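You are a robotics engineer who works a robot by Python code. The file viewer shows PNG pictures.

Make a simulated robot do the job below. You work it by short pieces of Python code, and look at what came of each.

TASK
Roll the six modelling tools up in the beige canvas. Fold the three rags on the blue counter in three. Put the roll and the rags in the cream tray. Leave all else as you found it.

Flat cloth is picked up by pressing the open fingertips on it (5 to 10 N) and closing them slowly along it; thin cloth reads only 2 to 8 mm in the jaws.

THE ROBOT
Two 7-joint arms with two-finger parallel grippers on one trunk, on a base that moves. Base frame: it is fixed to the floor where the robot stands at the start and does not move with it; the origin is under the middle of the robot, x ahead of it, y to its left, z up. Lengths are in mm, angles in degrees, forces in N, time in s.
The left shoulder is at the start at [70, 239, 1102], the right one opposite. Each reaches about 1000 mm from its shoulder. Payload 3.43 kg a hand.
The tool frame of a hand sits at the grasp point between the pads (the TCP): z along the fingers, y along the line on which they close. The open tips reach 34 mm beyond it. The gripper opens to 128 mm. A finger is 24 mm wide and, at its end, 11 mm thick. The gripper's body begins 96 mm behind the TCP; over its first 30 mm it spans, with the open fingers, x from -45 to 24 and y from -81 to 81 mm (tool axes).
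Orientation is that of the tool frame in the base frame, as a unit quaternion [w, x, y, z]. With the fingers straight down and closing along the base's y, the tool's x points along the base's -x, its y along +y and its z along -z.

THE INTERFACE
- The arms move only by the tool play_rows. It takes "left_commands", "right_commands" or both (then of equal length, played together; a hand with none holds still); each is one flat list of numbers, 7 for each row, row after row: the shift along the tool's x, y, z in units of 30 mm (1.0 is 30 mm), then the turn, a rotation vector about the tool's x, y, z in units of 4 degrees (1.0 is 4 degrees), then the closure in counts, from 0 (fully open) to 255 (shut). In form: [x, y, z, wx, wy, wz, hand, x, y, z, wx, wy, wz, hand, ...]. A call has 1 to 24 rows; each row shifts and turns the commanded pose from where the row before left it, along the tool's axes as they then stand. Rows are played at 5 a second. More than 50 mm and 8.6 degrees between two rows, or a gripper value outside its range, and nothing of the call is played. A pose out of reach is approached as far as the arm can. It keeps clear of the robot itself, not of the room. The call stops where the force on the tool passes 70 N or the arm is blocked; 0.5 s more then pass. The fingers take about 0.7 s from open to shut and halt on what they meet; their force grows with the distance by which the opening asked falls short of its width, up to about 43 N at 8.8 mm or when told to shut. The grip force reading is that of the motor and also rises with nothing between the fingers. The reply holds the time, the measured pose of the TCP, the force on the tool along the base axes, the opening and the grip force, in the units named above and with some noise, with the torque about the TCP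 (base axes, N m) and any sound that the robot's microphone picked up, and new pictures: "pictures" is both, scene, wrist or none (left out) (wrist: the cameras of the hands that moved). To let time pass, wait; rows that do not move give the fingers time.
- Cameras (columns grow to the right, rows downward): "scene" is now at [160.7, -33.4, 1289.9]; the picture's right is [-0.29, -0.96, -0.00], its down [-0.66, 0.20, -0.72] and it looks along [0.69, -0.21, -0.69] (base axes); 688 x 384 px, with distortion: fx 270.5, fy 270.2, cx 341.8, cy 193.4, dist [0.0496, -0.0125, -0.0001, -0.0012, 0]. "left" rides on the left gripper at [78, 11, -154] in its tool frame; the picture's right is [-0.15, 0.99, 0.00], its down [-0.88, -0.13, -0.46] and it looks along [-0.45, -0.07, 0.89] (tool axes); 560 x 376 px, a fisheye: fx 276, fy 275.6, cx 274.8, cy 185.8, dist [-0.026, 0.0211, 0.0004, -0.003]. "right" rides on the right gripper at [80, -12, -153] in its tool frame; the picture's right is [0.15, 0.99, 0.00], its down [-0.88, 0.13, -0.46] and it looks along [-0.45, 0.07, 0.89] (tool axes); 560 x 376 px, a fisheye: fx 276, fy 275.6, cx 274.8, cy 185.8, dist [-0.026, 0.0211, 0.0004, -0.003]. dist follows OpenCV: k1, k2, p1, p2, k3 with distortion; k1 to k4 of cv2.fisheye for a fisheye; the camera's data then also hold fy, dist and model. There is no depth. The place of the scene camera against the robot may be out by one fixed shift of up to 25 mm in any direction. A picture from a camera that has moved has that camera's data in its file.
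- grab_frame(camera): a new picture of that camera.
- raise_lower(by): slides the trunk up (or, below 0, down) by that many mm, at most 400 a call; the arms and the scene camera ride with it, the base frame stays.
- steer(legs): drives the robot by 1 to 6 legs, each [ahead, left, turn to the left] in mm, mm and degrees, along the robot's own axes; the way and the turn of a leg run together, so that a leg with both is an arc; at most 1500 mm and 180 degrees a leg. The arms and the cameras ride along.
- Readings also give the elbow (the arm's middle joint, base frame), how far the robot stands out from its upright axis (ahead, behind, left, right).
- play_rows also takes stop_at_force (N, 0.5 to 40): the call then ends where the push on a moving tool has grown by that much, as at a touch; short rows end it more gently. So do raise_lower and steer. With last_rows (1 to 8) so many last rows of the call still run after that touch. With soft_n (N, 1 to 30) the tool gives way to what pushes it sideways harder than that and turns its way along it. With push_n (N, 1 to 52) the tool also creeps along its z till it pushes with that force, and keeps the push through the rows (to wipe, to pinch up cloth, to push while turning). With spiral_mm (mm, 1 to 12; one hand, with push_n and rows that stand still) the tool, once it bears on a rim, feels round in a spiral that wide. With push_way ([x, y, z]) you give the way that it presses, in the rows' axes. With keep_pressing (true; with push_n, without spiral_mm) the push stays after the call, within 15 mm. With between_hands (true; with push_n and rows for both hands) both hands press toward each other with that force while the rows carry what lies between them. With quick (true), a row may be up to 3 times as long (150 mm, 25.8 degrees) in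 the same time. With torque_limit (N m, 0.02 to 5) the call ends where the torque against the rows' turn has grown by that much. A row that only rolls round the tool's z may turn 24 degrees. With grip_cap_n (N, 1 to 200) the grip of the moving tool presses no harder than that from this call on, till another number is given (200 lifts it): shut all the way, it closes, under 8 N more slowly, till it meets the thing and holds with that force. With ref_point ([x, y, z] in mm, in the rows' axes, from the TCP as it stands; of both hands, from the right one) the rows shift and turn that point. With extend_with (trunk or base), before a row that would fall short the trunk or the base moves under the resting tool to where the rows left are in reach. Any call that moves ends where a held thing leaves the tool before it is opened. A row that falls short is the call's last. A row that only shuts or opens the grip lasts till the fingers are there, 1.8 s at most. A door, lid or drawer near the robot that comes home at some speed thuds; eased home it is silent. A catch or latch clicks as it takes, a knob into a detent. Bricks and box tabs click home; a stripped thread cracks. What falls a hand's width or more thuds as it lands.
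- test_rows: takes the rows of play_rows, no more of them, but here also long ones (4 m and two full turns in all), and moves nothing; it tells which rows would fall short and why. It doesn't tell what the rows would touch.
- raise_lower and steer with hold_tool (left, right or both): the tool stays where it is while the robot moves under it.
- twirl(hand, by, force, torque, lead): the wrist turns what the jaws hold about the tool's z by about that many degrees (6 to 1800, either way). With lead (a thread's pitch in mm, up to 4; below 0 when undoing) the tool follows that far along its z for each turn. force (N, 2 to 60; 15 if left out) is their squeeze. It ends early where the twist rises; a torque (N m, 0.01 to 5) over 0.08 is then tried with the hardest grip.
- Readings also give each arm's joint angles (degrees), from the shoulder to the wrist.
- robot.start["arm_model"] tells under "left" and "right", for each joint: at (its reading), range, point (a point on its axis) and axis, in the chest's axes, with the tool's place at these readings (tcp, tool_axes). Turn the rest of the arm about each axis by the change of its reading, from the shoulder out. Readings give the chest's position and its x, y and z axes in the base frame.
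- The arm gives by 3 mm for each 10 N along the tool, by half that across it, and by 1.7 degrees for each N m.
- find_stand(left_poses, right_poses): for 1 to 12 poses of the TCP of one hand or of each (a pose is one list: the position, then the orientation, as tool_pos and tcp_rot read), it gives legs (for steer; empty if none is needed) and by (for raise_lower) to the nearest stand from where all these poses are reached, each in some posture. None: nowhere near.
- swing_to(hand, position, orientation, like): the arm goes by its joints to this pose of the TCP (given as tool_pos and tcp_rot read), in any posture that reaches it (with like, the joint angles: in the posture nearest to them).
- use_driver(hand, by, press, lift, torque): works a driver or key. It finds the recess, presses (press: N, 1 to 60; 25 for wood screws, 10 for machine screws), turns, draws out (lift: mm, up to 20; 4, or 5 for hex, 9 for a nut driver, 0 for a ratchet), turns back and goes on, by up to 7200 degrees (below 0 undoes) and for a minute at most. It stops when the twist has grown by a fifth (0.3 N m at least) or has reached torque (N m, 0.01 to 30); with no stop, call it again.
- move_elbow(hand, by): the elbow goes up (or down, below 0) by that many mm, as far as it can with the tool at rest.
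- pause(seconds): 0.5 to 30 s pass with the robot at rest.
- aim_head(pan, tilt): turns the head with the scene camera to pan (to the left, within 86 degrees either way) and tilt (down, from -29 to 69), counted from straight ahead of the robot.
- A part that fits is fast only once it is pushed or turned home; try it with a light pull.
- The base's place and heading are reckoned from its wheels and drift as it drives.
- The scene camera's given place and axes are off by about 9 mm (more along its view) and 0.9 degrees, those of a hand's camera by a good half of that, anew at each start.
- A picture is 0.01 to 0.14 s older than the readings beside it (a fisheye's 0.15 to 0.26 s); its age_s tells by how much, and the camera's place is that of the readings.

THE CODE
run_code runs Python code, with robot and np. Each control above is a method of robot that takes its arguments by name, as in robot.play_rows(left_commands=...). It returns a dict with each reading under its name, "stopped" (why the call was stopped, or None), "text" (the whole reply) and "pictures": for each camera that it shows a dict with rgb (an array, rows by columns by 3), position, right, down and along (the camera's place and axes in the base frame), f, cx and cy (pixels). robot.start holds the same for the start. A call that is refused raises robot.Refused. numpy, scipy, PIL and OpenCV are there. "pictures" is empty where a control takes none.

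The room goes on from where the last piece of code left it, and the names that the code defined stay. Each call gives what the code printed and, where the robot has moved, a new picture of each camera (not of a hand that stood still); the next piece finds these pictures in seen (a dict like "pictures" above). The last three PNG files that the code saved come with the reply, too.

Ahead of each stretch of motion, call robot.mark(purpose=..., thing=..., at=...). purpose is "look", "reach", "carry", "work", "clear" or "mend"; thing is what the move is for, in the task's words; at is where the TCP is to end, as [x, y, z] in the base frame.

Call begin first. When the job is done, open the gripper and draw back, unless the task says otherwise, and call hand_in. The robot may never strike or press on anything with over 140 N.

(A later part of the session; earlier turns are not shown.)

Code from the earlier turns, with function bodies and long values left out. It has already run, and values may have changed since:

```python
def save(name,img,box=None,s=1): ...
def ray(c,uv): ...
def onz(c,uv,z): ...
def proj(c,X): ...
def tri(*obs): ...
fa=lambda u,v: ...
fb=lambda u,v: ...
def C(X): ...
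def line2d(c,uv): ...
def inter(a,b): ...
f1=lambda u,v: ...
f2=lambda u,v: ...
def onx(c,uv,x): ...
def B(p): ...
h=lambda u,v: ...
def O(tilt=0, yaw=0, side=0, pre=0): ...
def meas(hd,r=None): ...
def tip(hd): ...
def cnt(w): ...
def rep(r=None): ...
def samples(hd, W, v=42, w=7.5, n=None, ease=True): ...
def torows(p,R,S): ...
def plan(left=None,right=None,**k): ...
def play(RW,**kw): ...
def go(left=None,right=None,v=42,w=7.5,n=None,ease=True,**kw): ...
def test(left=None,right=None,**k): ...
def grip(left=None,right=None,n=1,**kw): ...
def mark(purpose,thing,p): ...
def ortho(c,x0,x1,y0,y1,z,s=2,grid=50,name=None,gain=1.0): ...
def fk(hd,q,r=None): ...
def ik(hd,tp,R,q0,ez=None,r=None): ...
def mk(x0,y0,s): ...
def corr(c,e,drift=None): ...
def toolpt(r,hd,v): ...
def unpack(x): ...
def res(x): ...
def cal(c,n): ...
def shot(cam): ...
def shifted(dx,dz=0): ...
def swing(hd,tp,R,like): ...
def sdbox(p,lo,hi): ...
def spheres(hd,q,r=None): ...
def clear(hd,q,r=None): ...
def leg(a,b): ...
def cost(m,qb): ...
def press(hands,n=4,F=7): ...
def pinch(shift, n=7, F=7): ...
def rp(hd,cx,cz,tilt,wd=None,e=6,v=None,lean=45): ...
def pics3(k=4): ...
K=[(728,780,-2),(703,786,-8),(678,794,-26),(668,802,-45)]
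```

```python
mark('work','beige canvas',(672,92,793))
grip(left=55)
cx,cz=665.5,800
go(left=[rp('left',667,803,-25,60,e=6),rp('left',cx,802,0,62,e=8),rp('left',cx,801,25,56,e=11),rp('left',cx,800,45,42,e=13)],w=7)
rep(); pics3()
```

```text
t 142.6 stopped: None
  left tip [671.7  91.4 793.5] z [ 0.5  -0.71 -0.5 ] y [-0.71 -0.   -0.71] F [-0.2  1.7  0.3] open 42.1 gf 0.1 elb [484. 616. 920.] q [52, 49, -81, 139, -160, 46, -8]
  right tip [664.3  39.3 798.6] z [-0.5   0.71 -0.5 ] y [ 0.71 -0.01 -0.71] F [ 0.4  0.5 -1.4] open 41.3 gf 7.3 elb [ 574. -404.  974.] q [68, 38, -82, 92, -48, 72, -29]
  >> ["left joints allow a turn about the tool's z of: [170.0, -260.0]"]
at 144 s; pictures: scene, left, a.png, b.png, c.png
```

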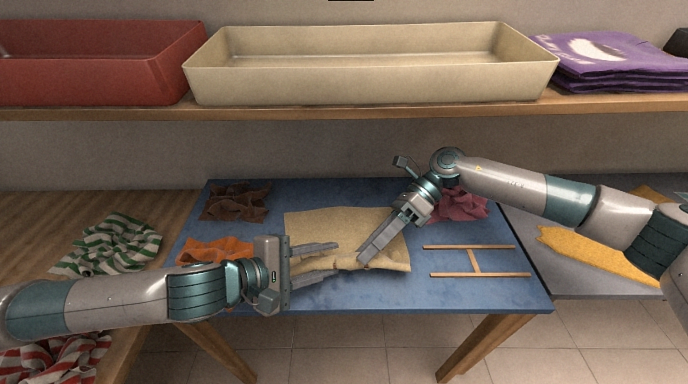

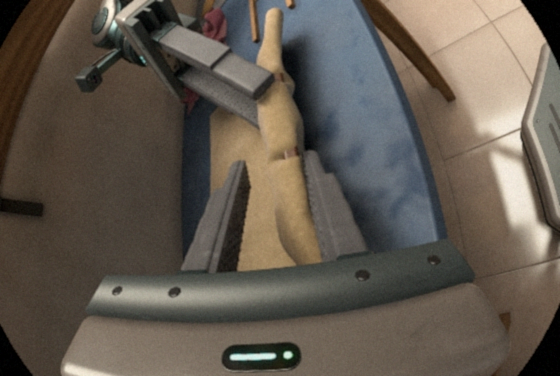

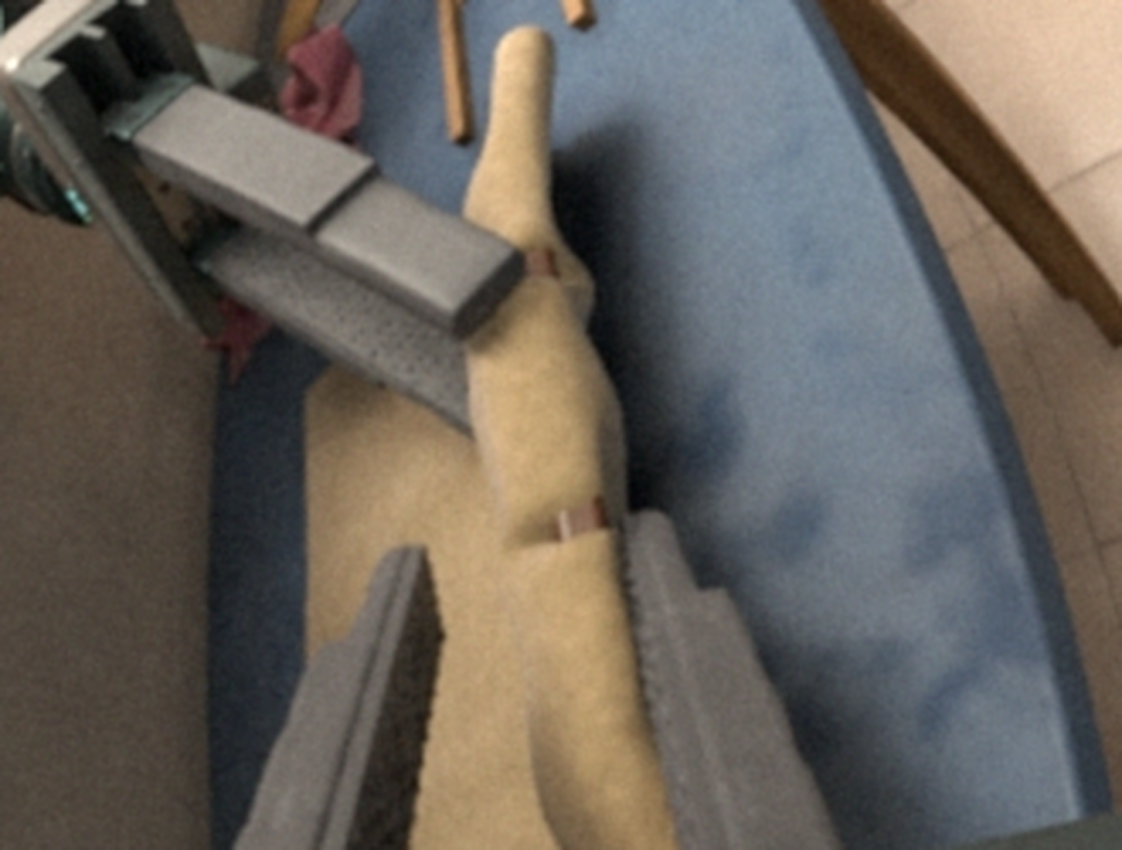

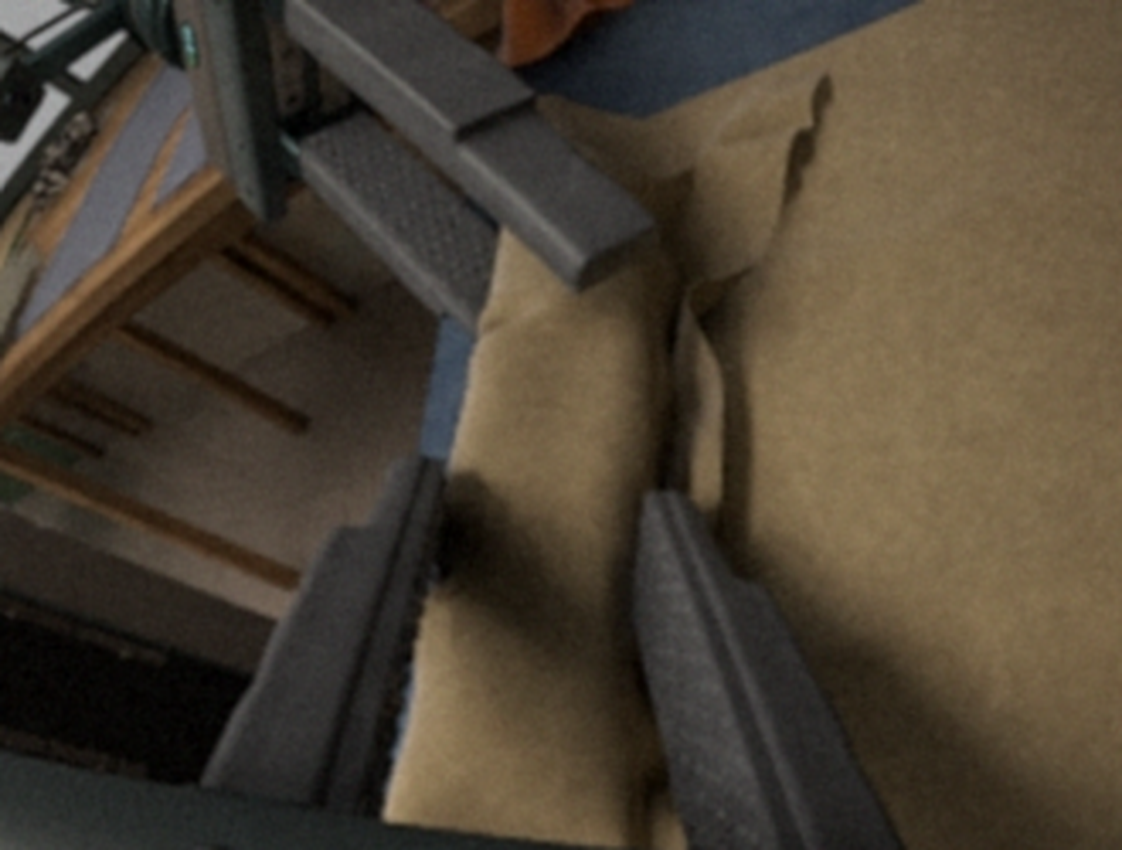

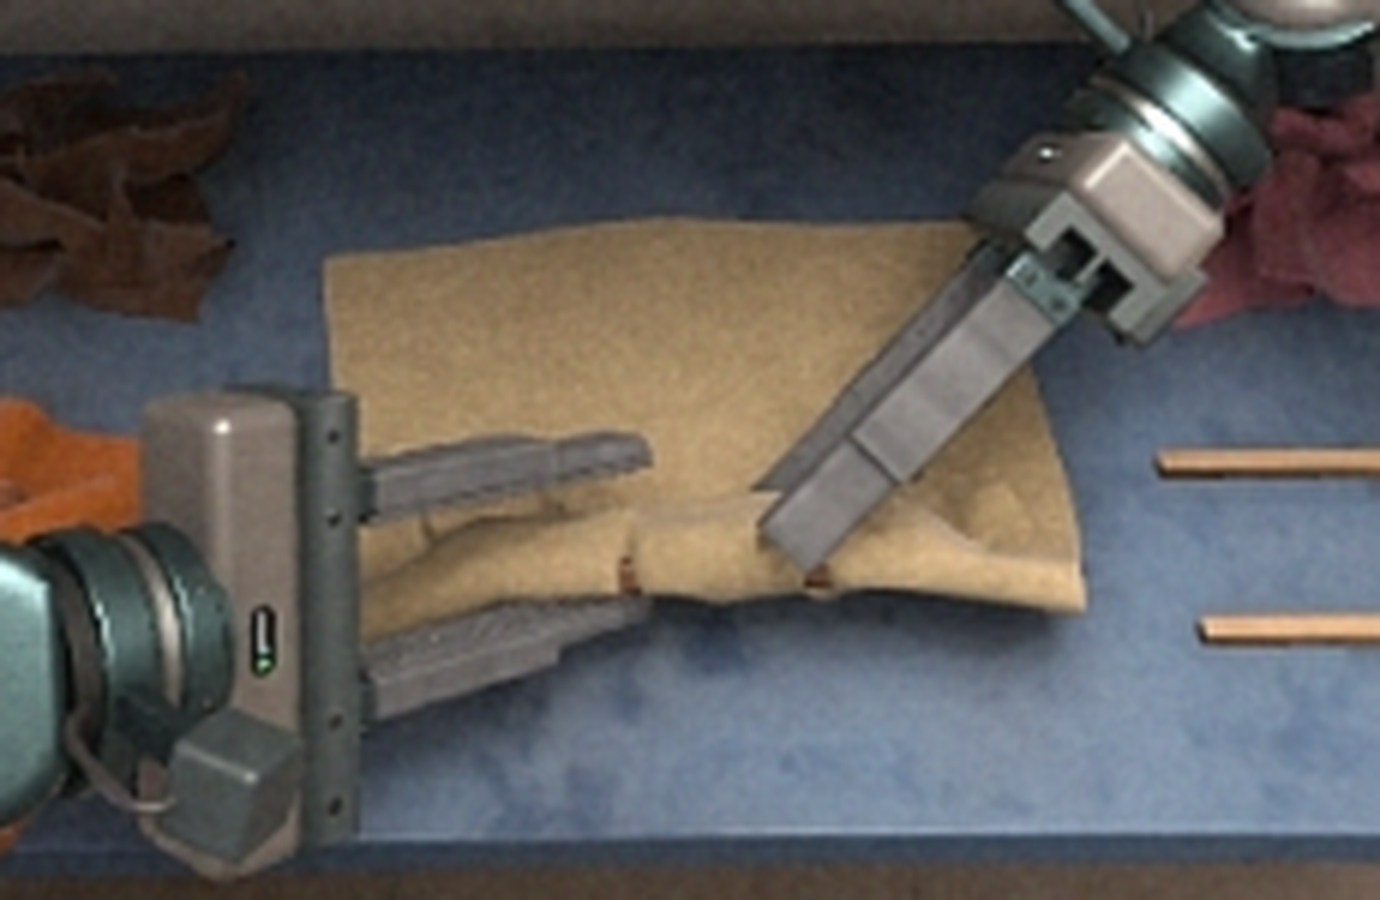

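```python
mark('work','beige canvas',(660,86,792))
go(left=[rp('left',664,799,45,32,e=20,v=1),rp('left',664,799,45,8,e=20,v=1)],n=6,ease=False,grip_cap_n=6)
rep(); pics3()
```

```text
t 146.1 stopped: None
  left tip [674.   85.1 787.8] z [ 0.5  -0.71 -0.5 ] y [-0.71 -0.   -0.71] F [-1.1  2.3  1. ] open 24.6 gf 4.6 elb [467. 605. 883.] q [44, 47, -72, 138, -156, 48, -16]
  right tip [664.8  39.1 799.2] z [-0.5   0.71 -0.5 ] y [ 0.71 -0.01 -0.71] F [1.4 0.2 0.3] open 41.7 gf 8.3 elb [ 574. -404.  973.] q [68, 38, -82, 92, -48, 72, -29]
  >> ["left joints allow a turn about the tool's z of: [170.0, -260.0]"]
at 147 s; pictures: scene, left, a.png, b.png, c.png
```

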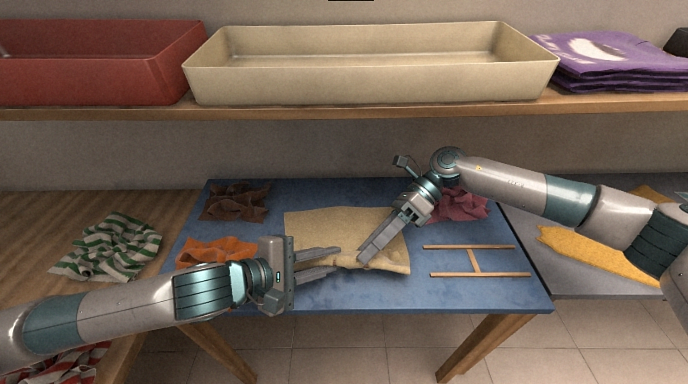

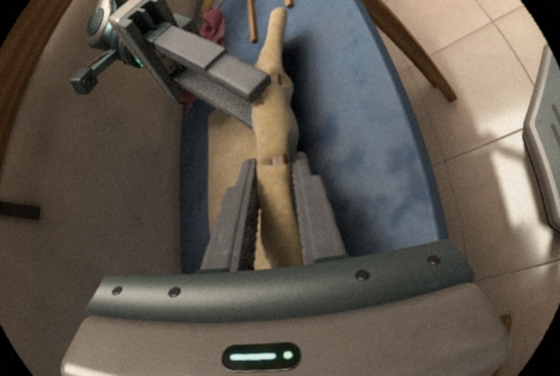

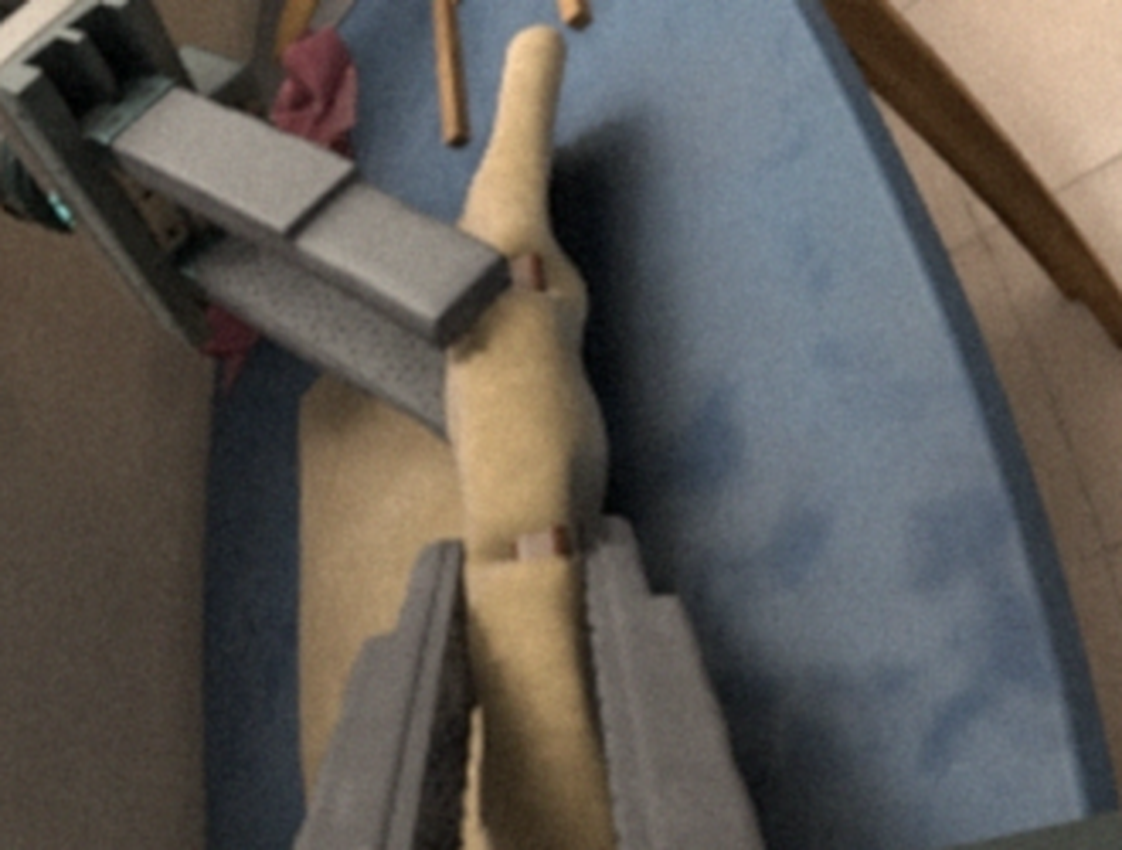

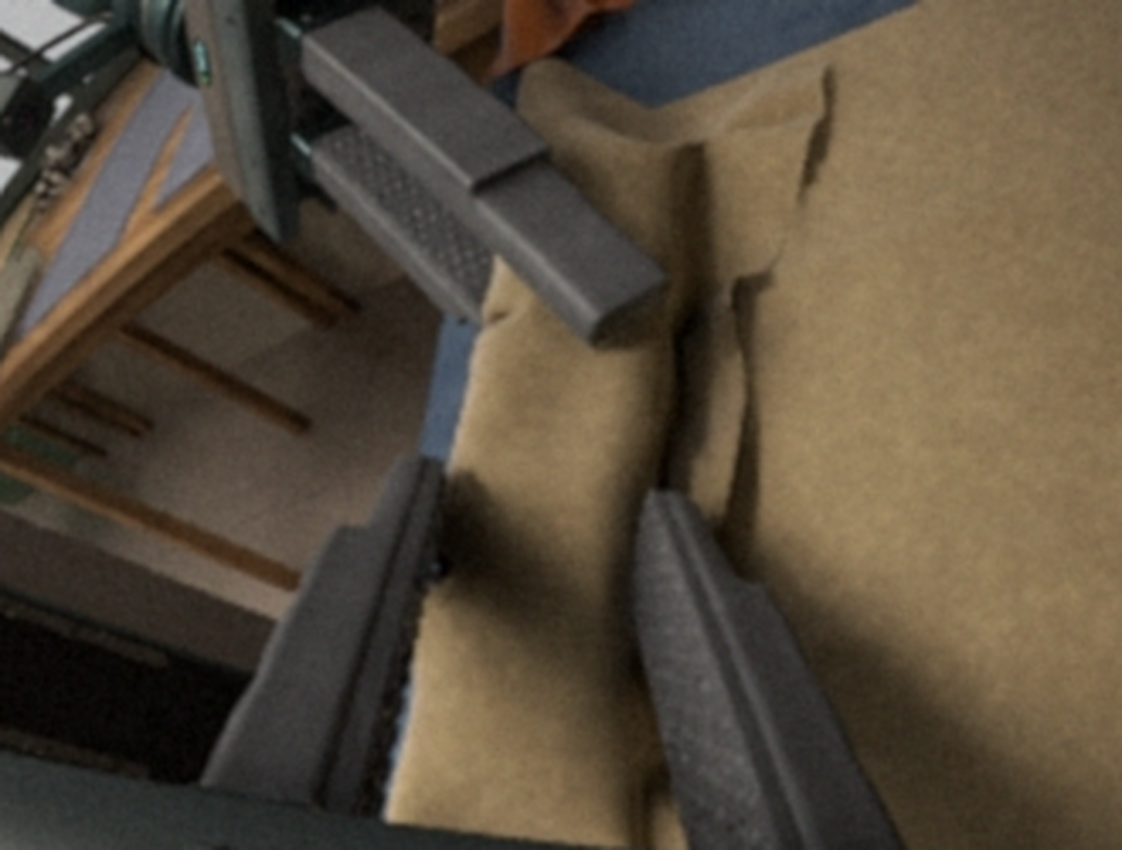

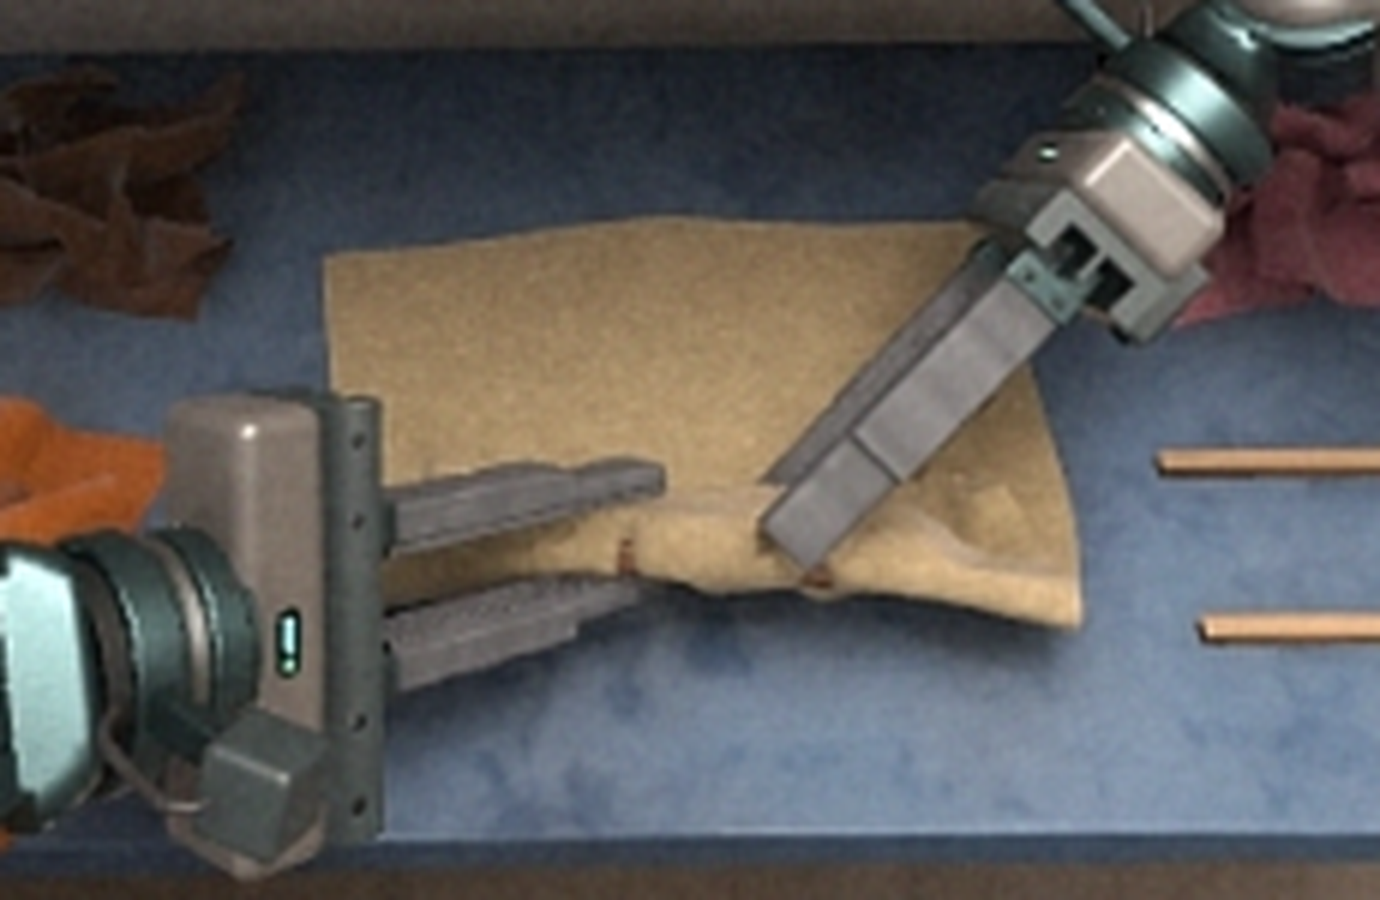

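```python
mark('work','beige canvas',(668,86,794))
grip(right=55)
K=[(667,796,22),(671,790,0),(675,796,-22),(678,804,-45)]
Wl=[rp('left',x,z,t,None,e=20) for x,z,t in K]
Wr=[rp('right',x,z+dz,-t,w_,e=e_) for (x,z,t),w_,e_,dz in zip(K,(62,64,62,56),(6,7,10,13),(2,2,1,0))]
go(Wl,Wr,w=6.5)
rep(); pics3()
```

```text
t 152.4 stopped: None
  left tip [668.1  85.3 793.9] z [-0.5  -0.71 -0.5 ] y [-0.71 -0.    0.7 ] F [ 0.7  1.  -0.6] open 13.7 gf 5.6 elb [573. 529. 940.] q [62, 34, -73, 91, -54, 75, -25]
  right tip [684.4  43.7 797.2] z [ 0.5   0.71 -0.5 ] y [0.71 0.01 0.71] F [0.2 0.6 0.6] open 55.8 gf 0.2 elb [ 476. -478.  926.] q [52, 51, -78, 137, -156, 44, -12]
  >> ["left joints allow a turn about the tool's z of: [150.0, -250.0]", "right joints allow a turn about the tool's z of: [260.0, -170.0]"]
at 152 s; pictures: scene, right, left, a.png, b.png, c.png
```

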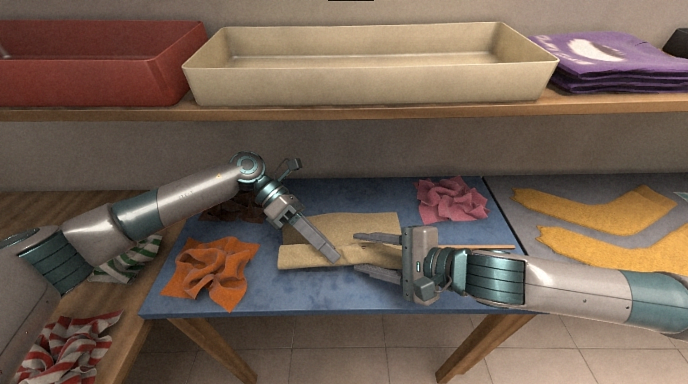

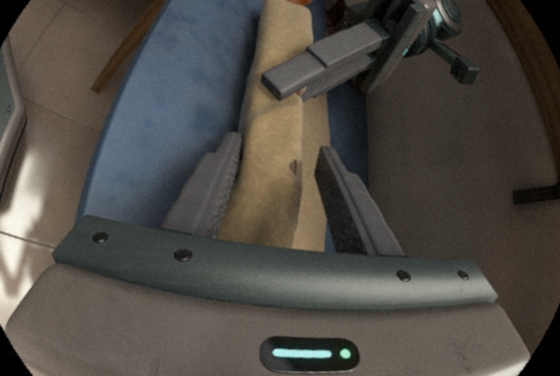

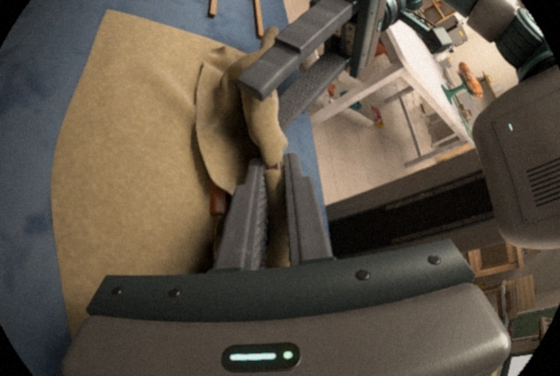

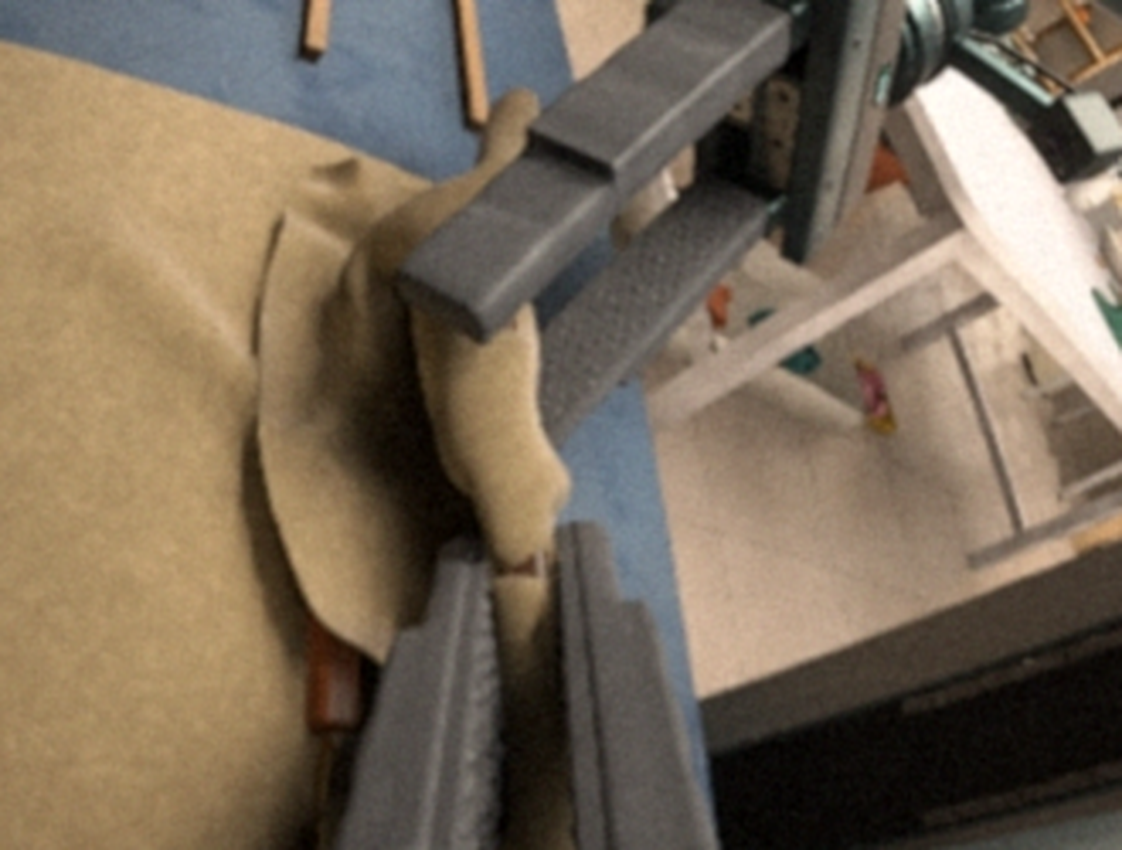

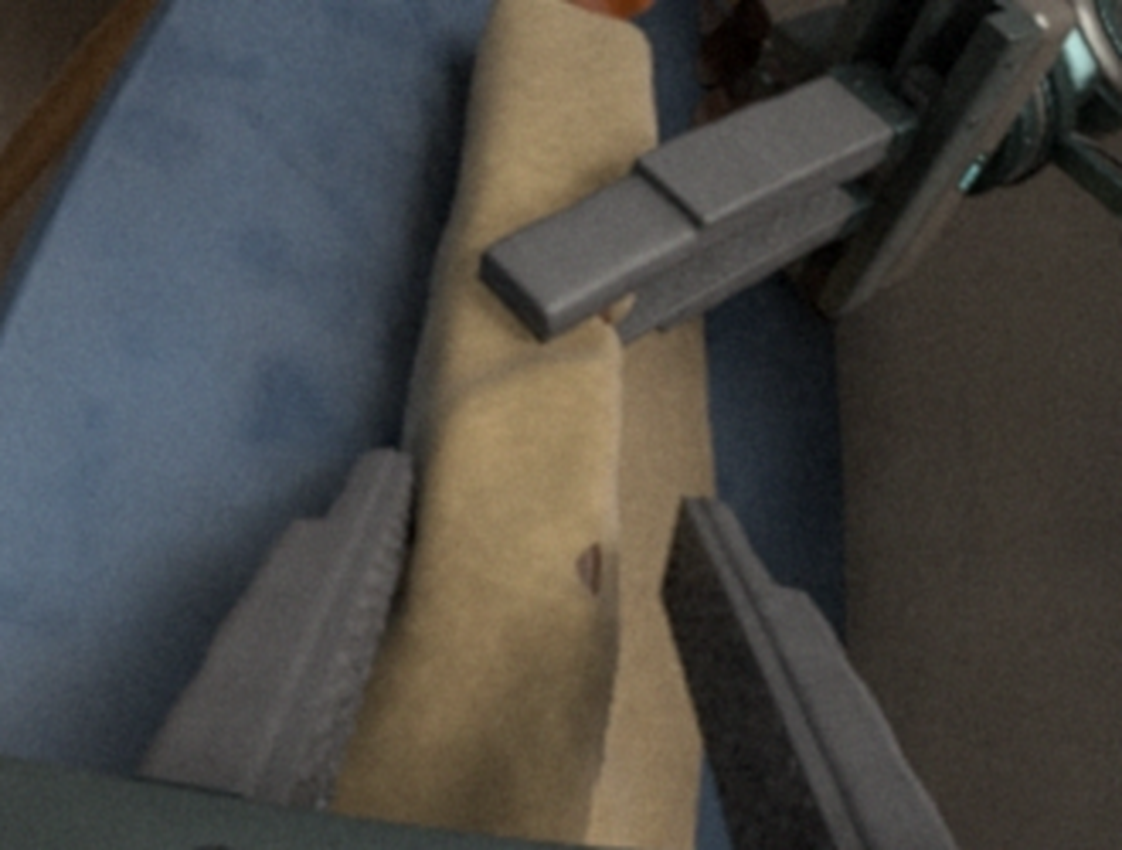

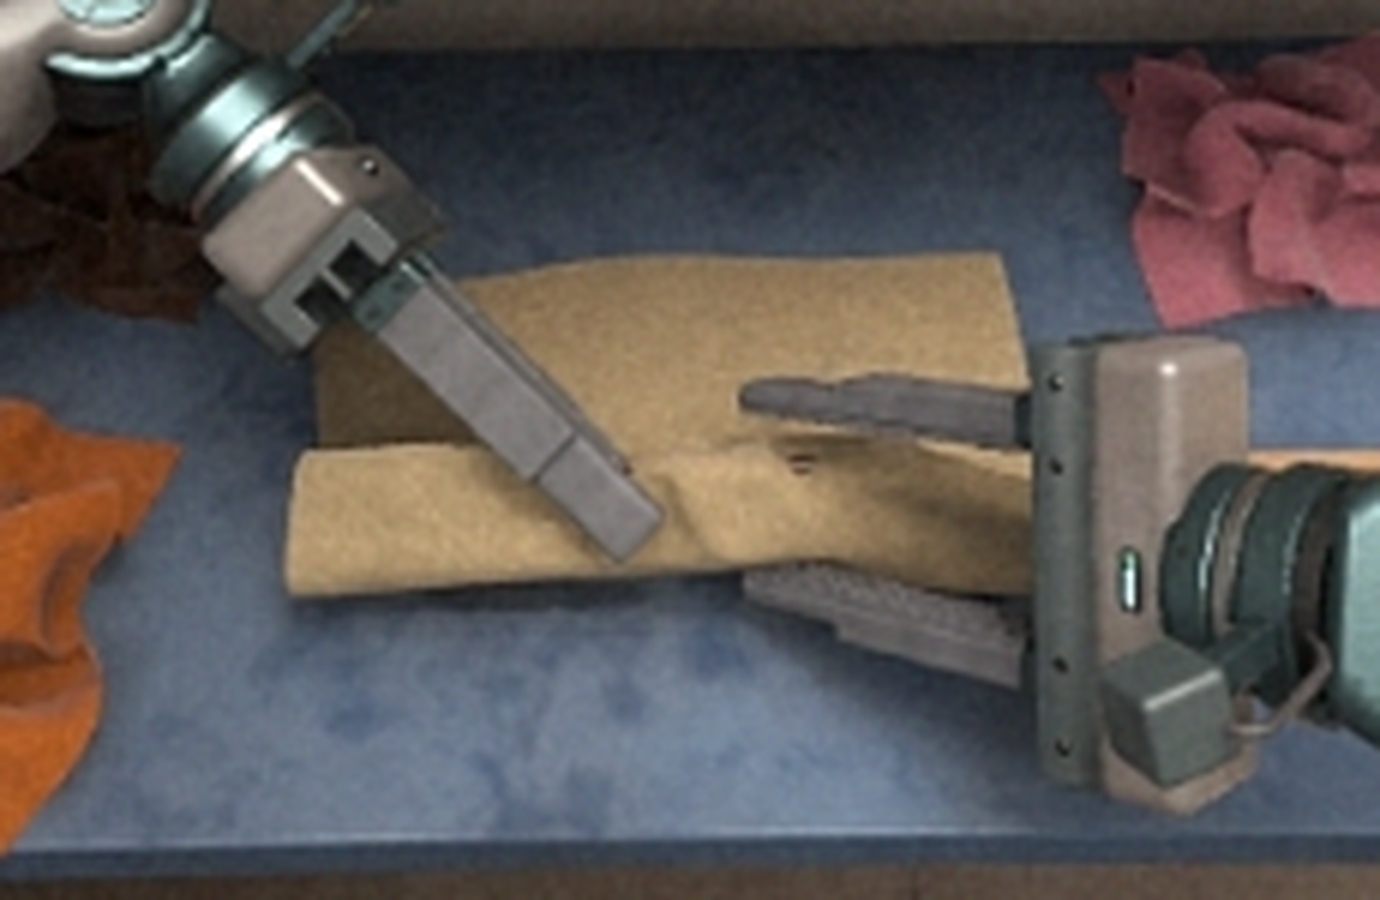

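```python
Lw=shot('left');Rw=shot('right');Sc=shot('scene')
ortho(Lw,620,860,-120,260,768,3.5,20,'a.png',1.5)
save('b.png',np.clip(Lw['rgb']*1.7,0,255).astype(np.uint8),(160,120,330,290),6)
ortho(Sc,600,900,-120,260,764,3,20,'c.png',1.1)
print(C(Lw['position']),C(Rw['position']))
```

```text
[796.9 163.3 943.2] [547.8 -37.3 917.7]
at 152 s; pictures: a.png, b.png, c.png
```

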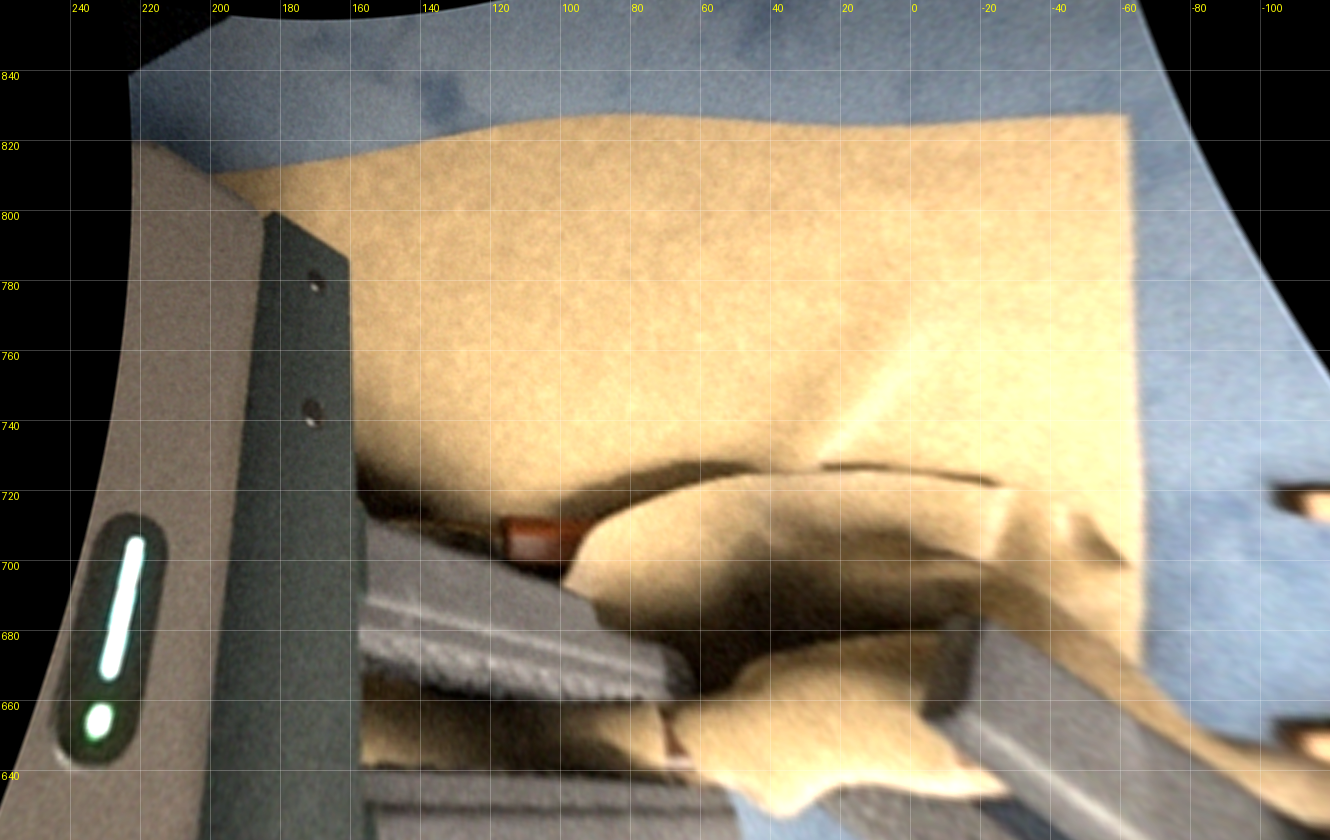

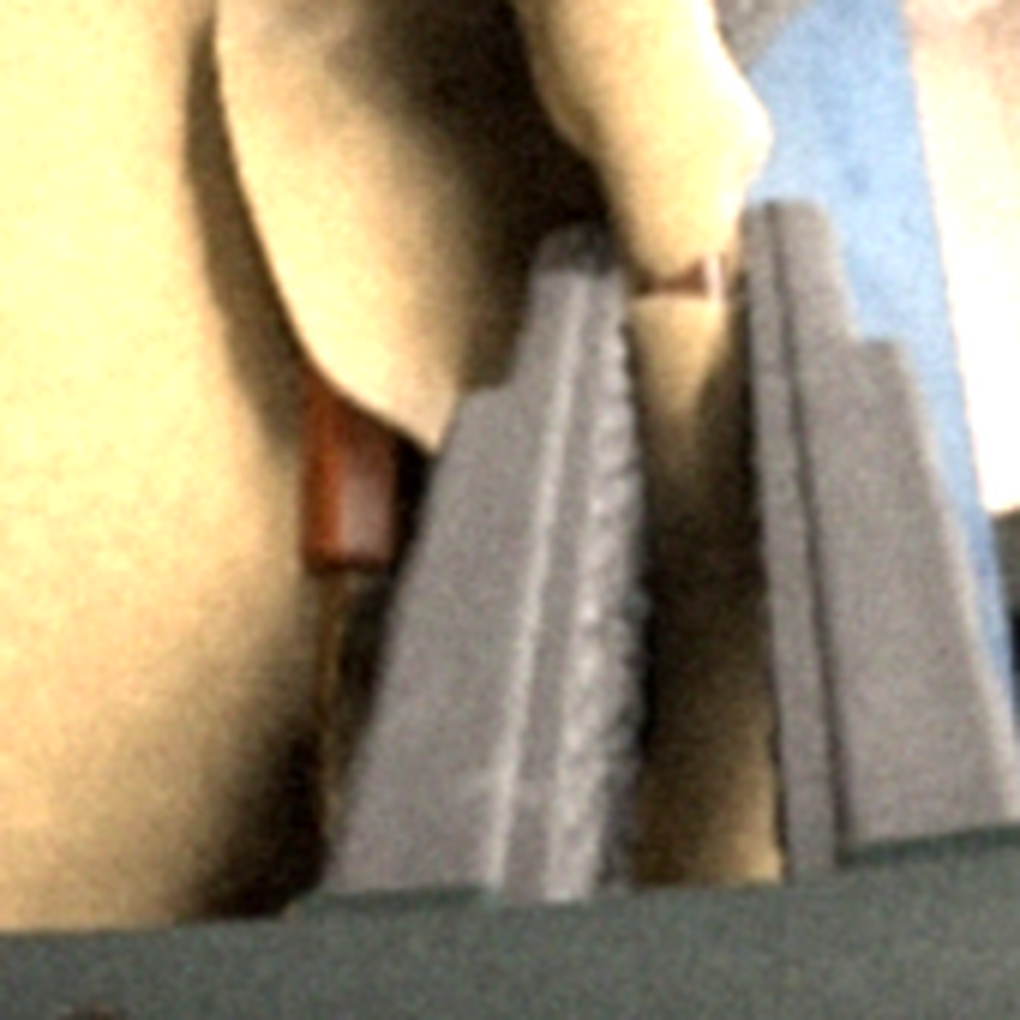

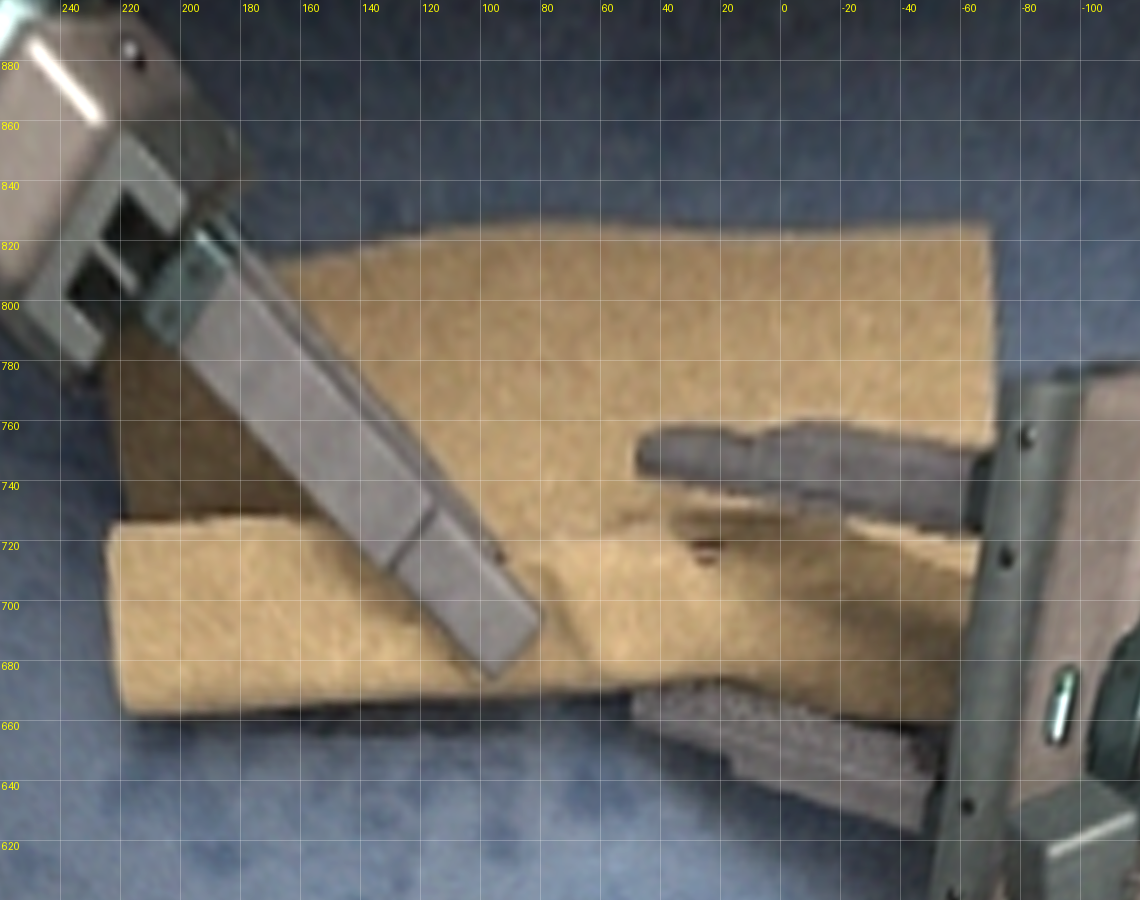

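```python
mark('mend','beige canvas',(700,35,800))
Wl=[rp('left',672,801,-30,None,e=20),rp('left',657,792,0,None,e=20),rp('left',648,788,15,None,e=20)]
Wr=[rp('right',668,818,38,60,e=-5),((685,15,830),O(18,-135,pre=-22),50),((702,30,812),O(5,-180),44)]
test(Wl,Wr)
go(Wl,Wr,w=7)
rep()
Lw=shot('left');Rw=shot('right');Sc=shot('scene')
ortho(Lw,600,840,-120,260,771,3.5,20,'a.png',1.3);ortho(Rw,600,840,-120,260,771,3.5,20,'b.png',1.3);save('c.png',Sc['rgb'],(230,170,460,320),6)
```

```text
18 rows; right hand would fall short: row 4, 5, 6 (row 4: joint 4 at its end (1 is at the shoulder); short by 2.0 mm and 3.0 degrees; another posture of the arm reaches the last pose; with extend_with the robot looks for a place from which the rows are in reach)
t 154.1 stopped: None
  left tip [664.7  85.9 789.3] z [-0.35 -0.71 -0.61] y [-0.87  0.01  0.5 ] F [0.5 0.7 0.4] open 13.3 gf 4.8 elb [561. 553. 947.] q [63, 38, -73, 102, -65, 67, -26]
  right tip [672.9  23.5 824.8] z [ 0.52  0.58 -0.63] y [ 0.84 -0.24  0.48] F [0.6 1.1 0.5] open 55.8 gf 0.1 elb [ 500. -465.  936.] q [56, 48, -73, 144, -147, 64, 9]
  >> ['right hand out of reach, approached as far as the arm can: row 5 (row 5: joint 4 at its end (1 is at the shoulder); short by 3.0 mm and 3.0 degrees)', "left joints allow a turn about the tool's z of: [150.0, -260.0]", "right joints allow a turn about the tool's z of: [230.0, -210.0]"]
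at 154 s; pictures: scene, right, left, a.png, b.png, c.png
```

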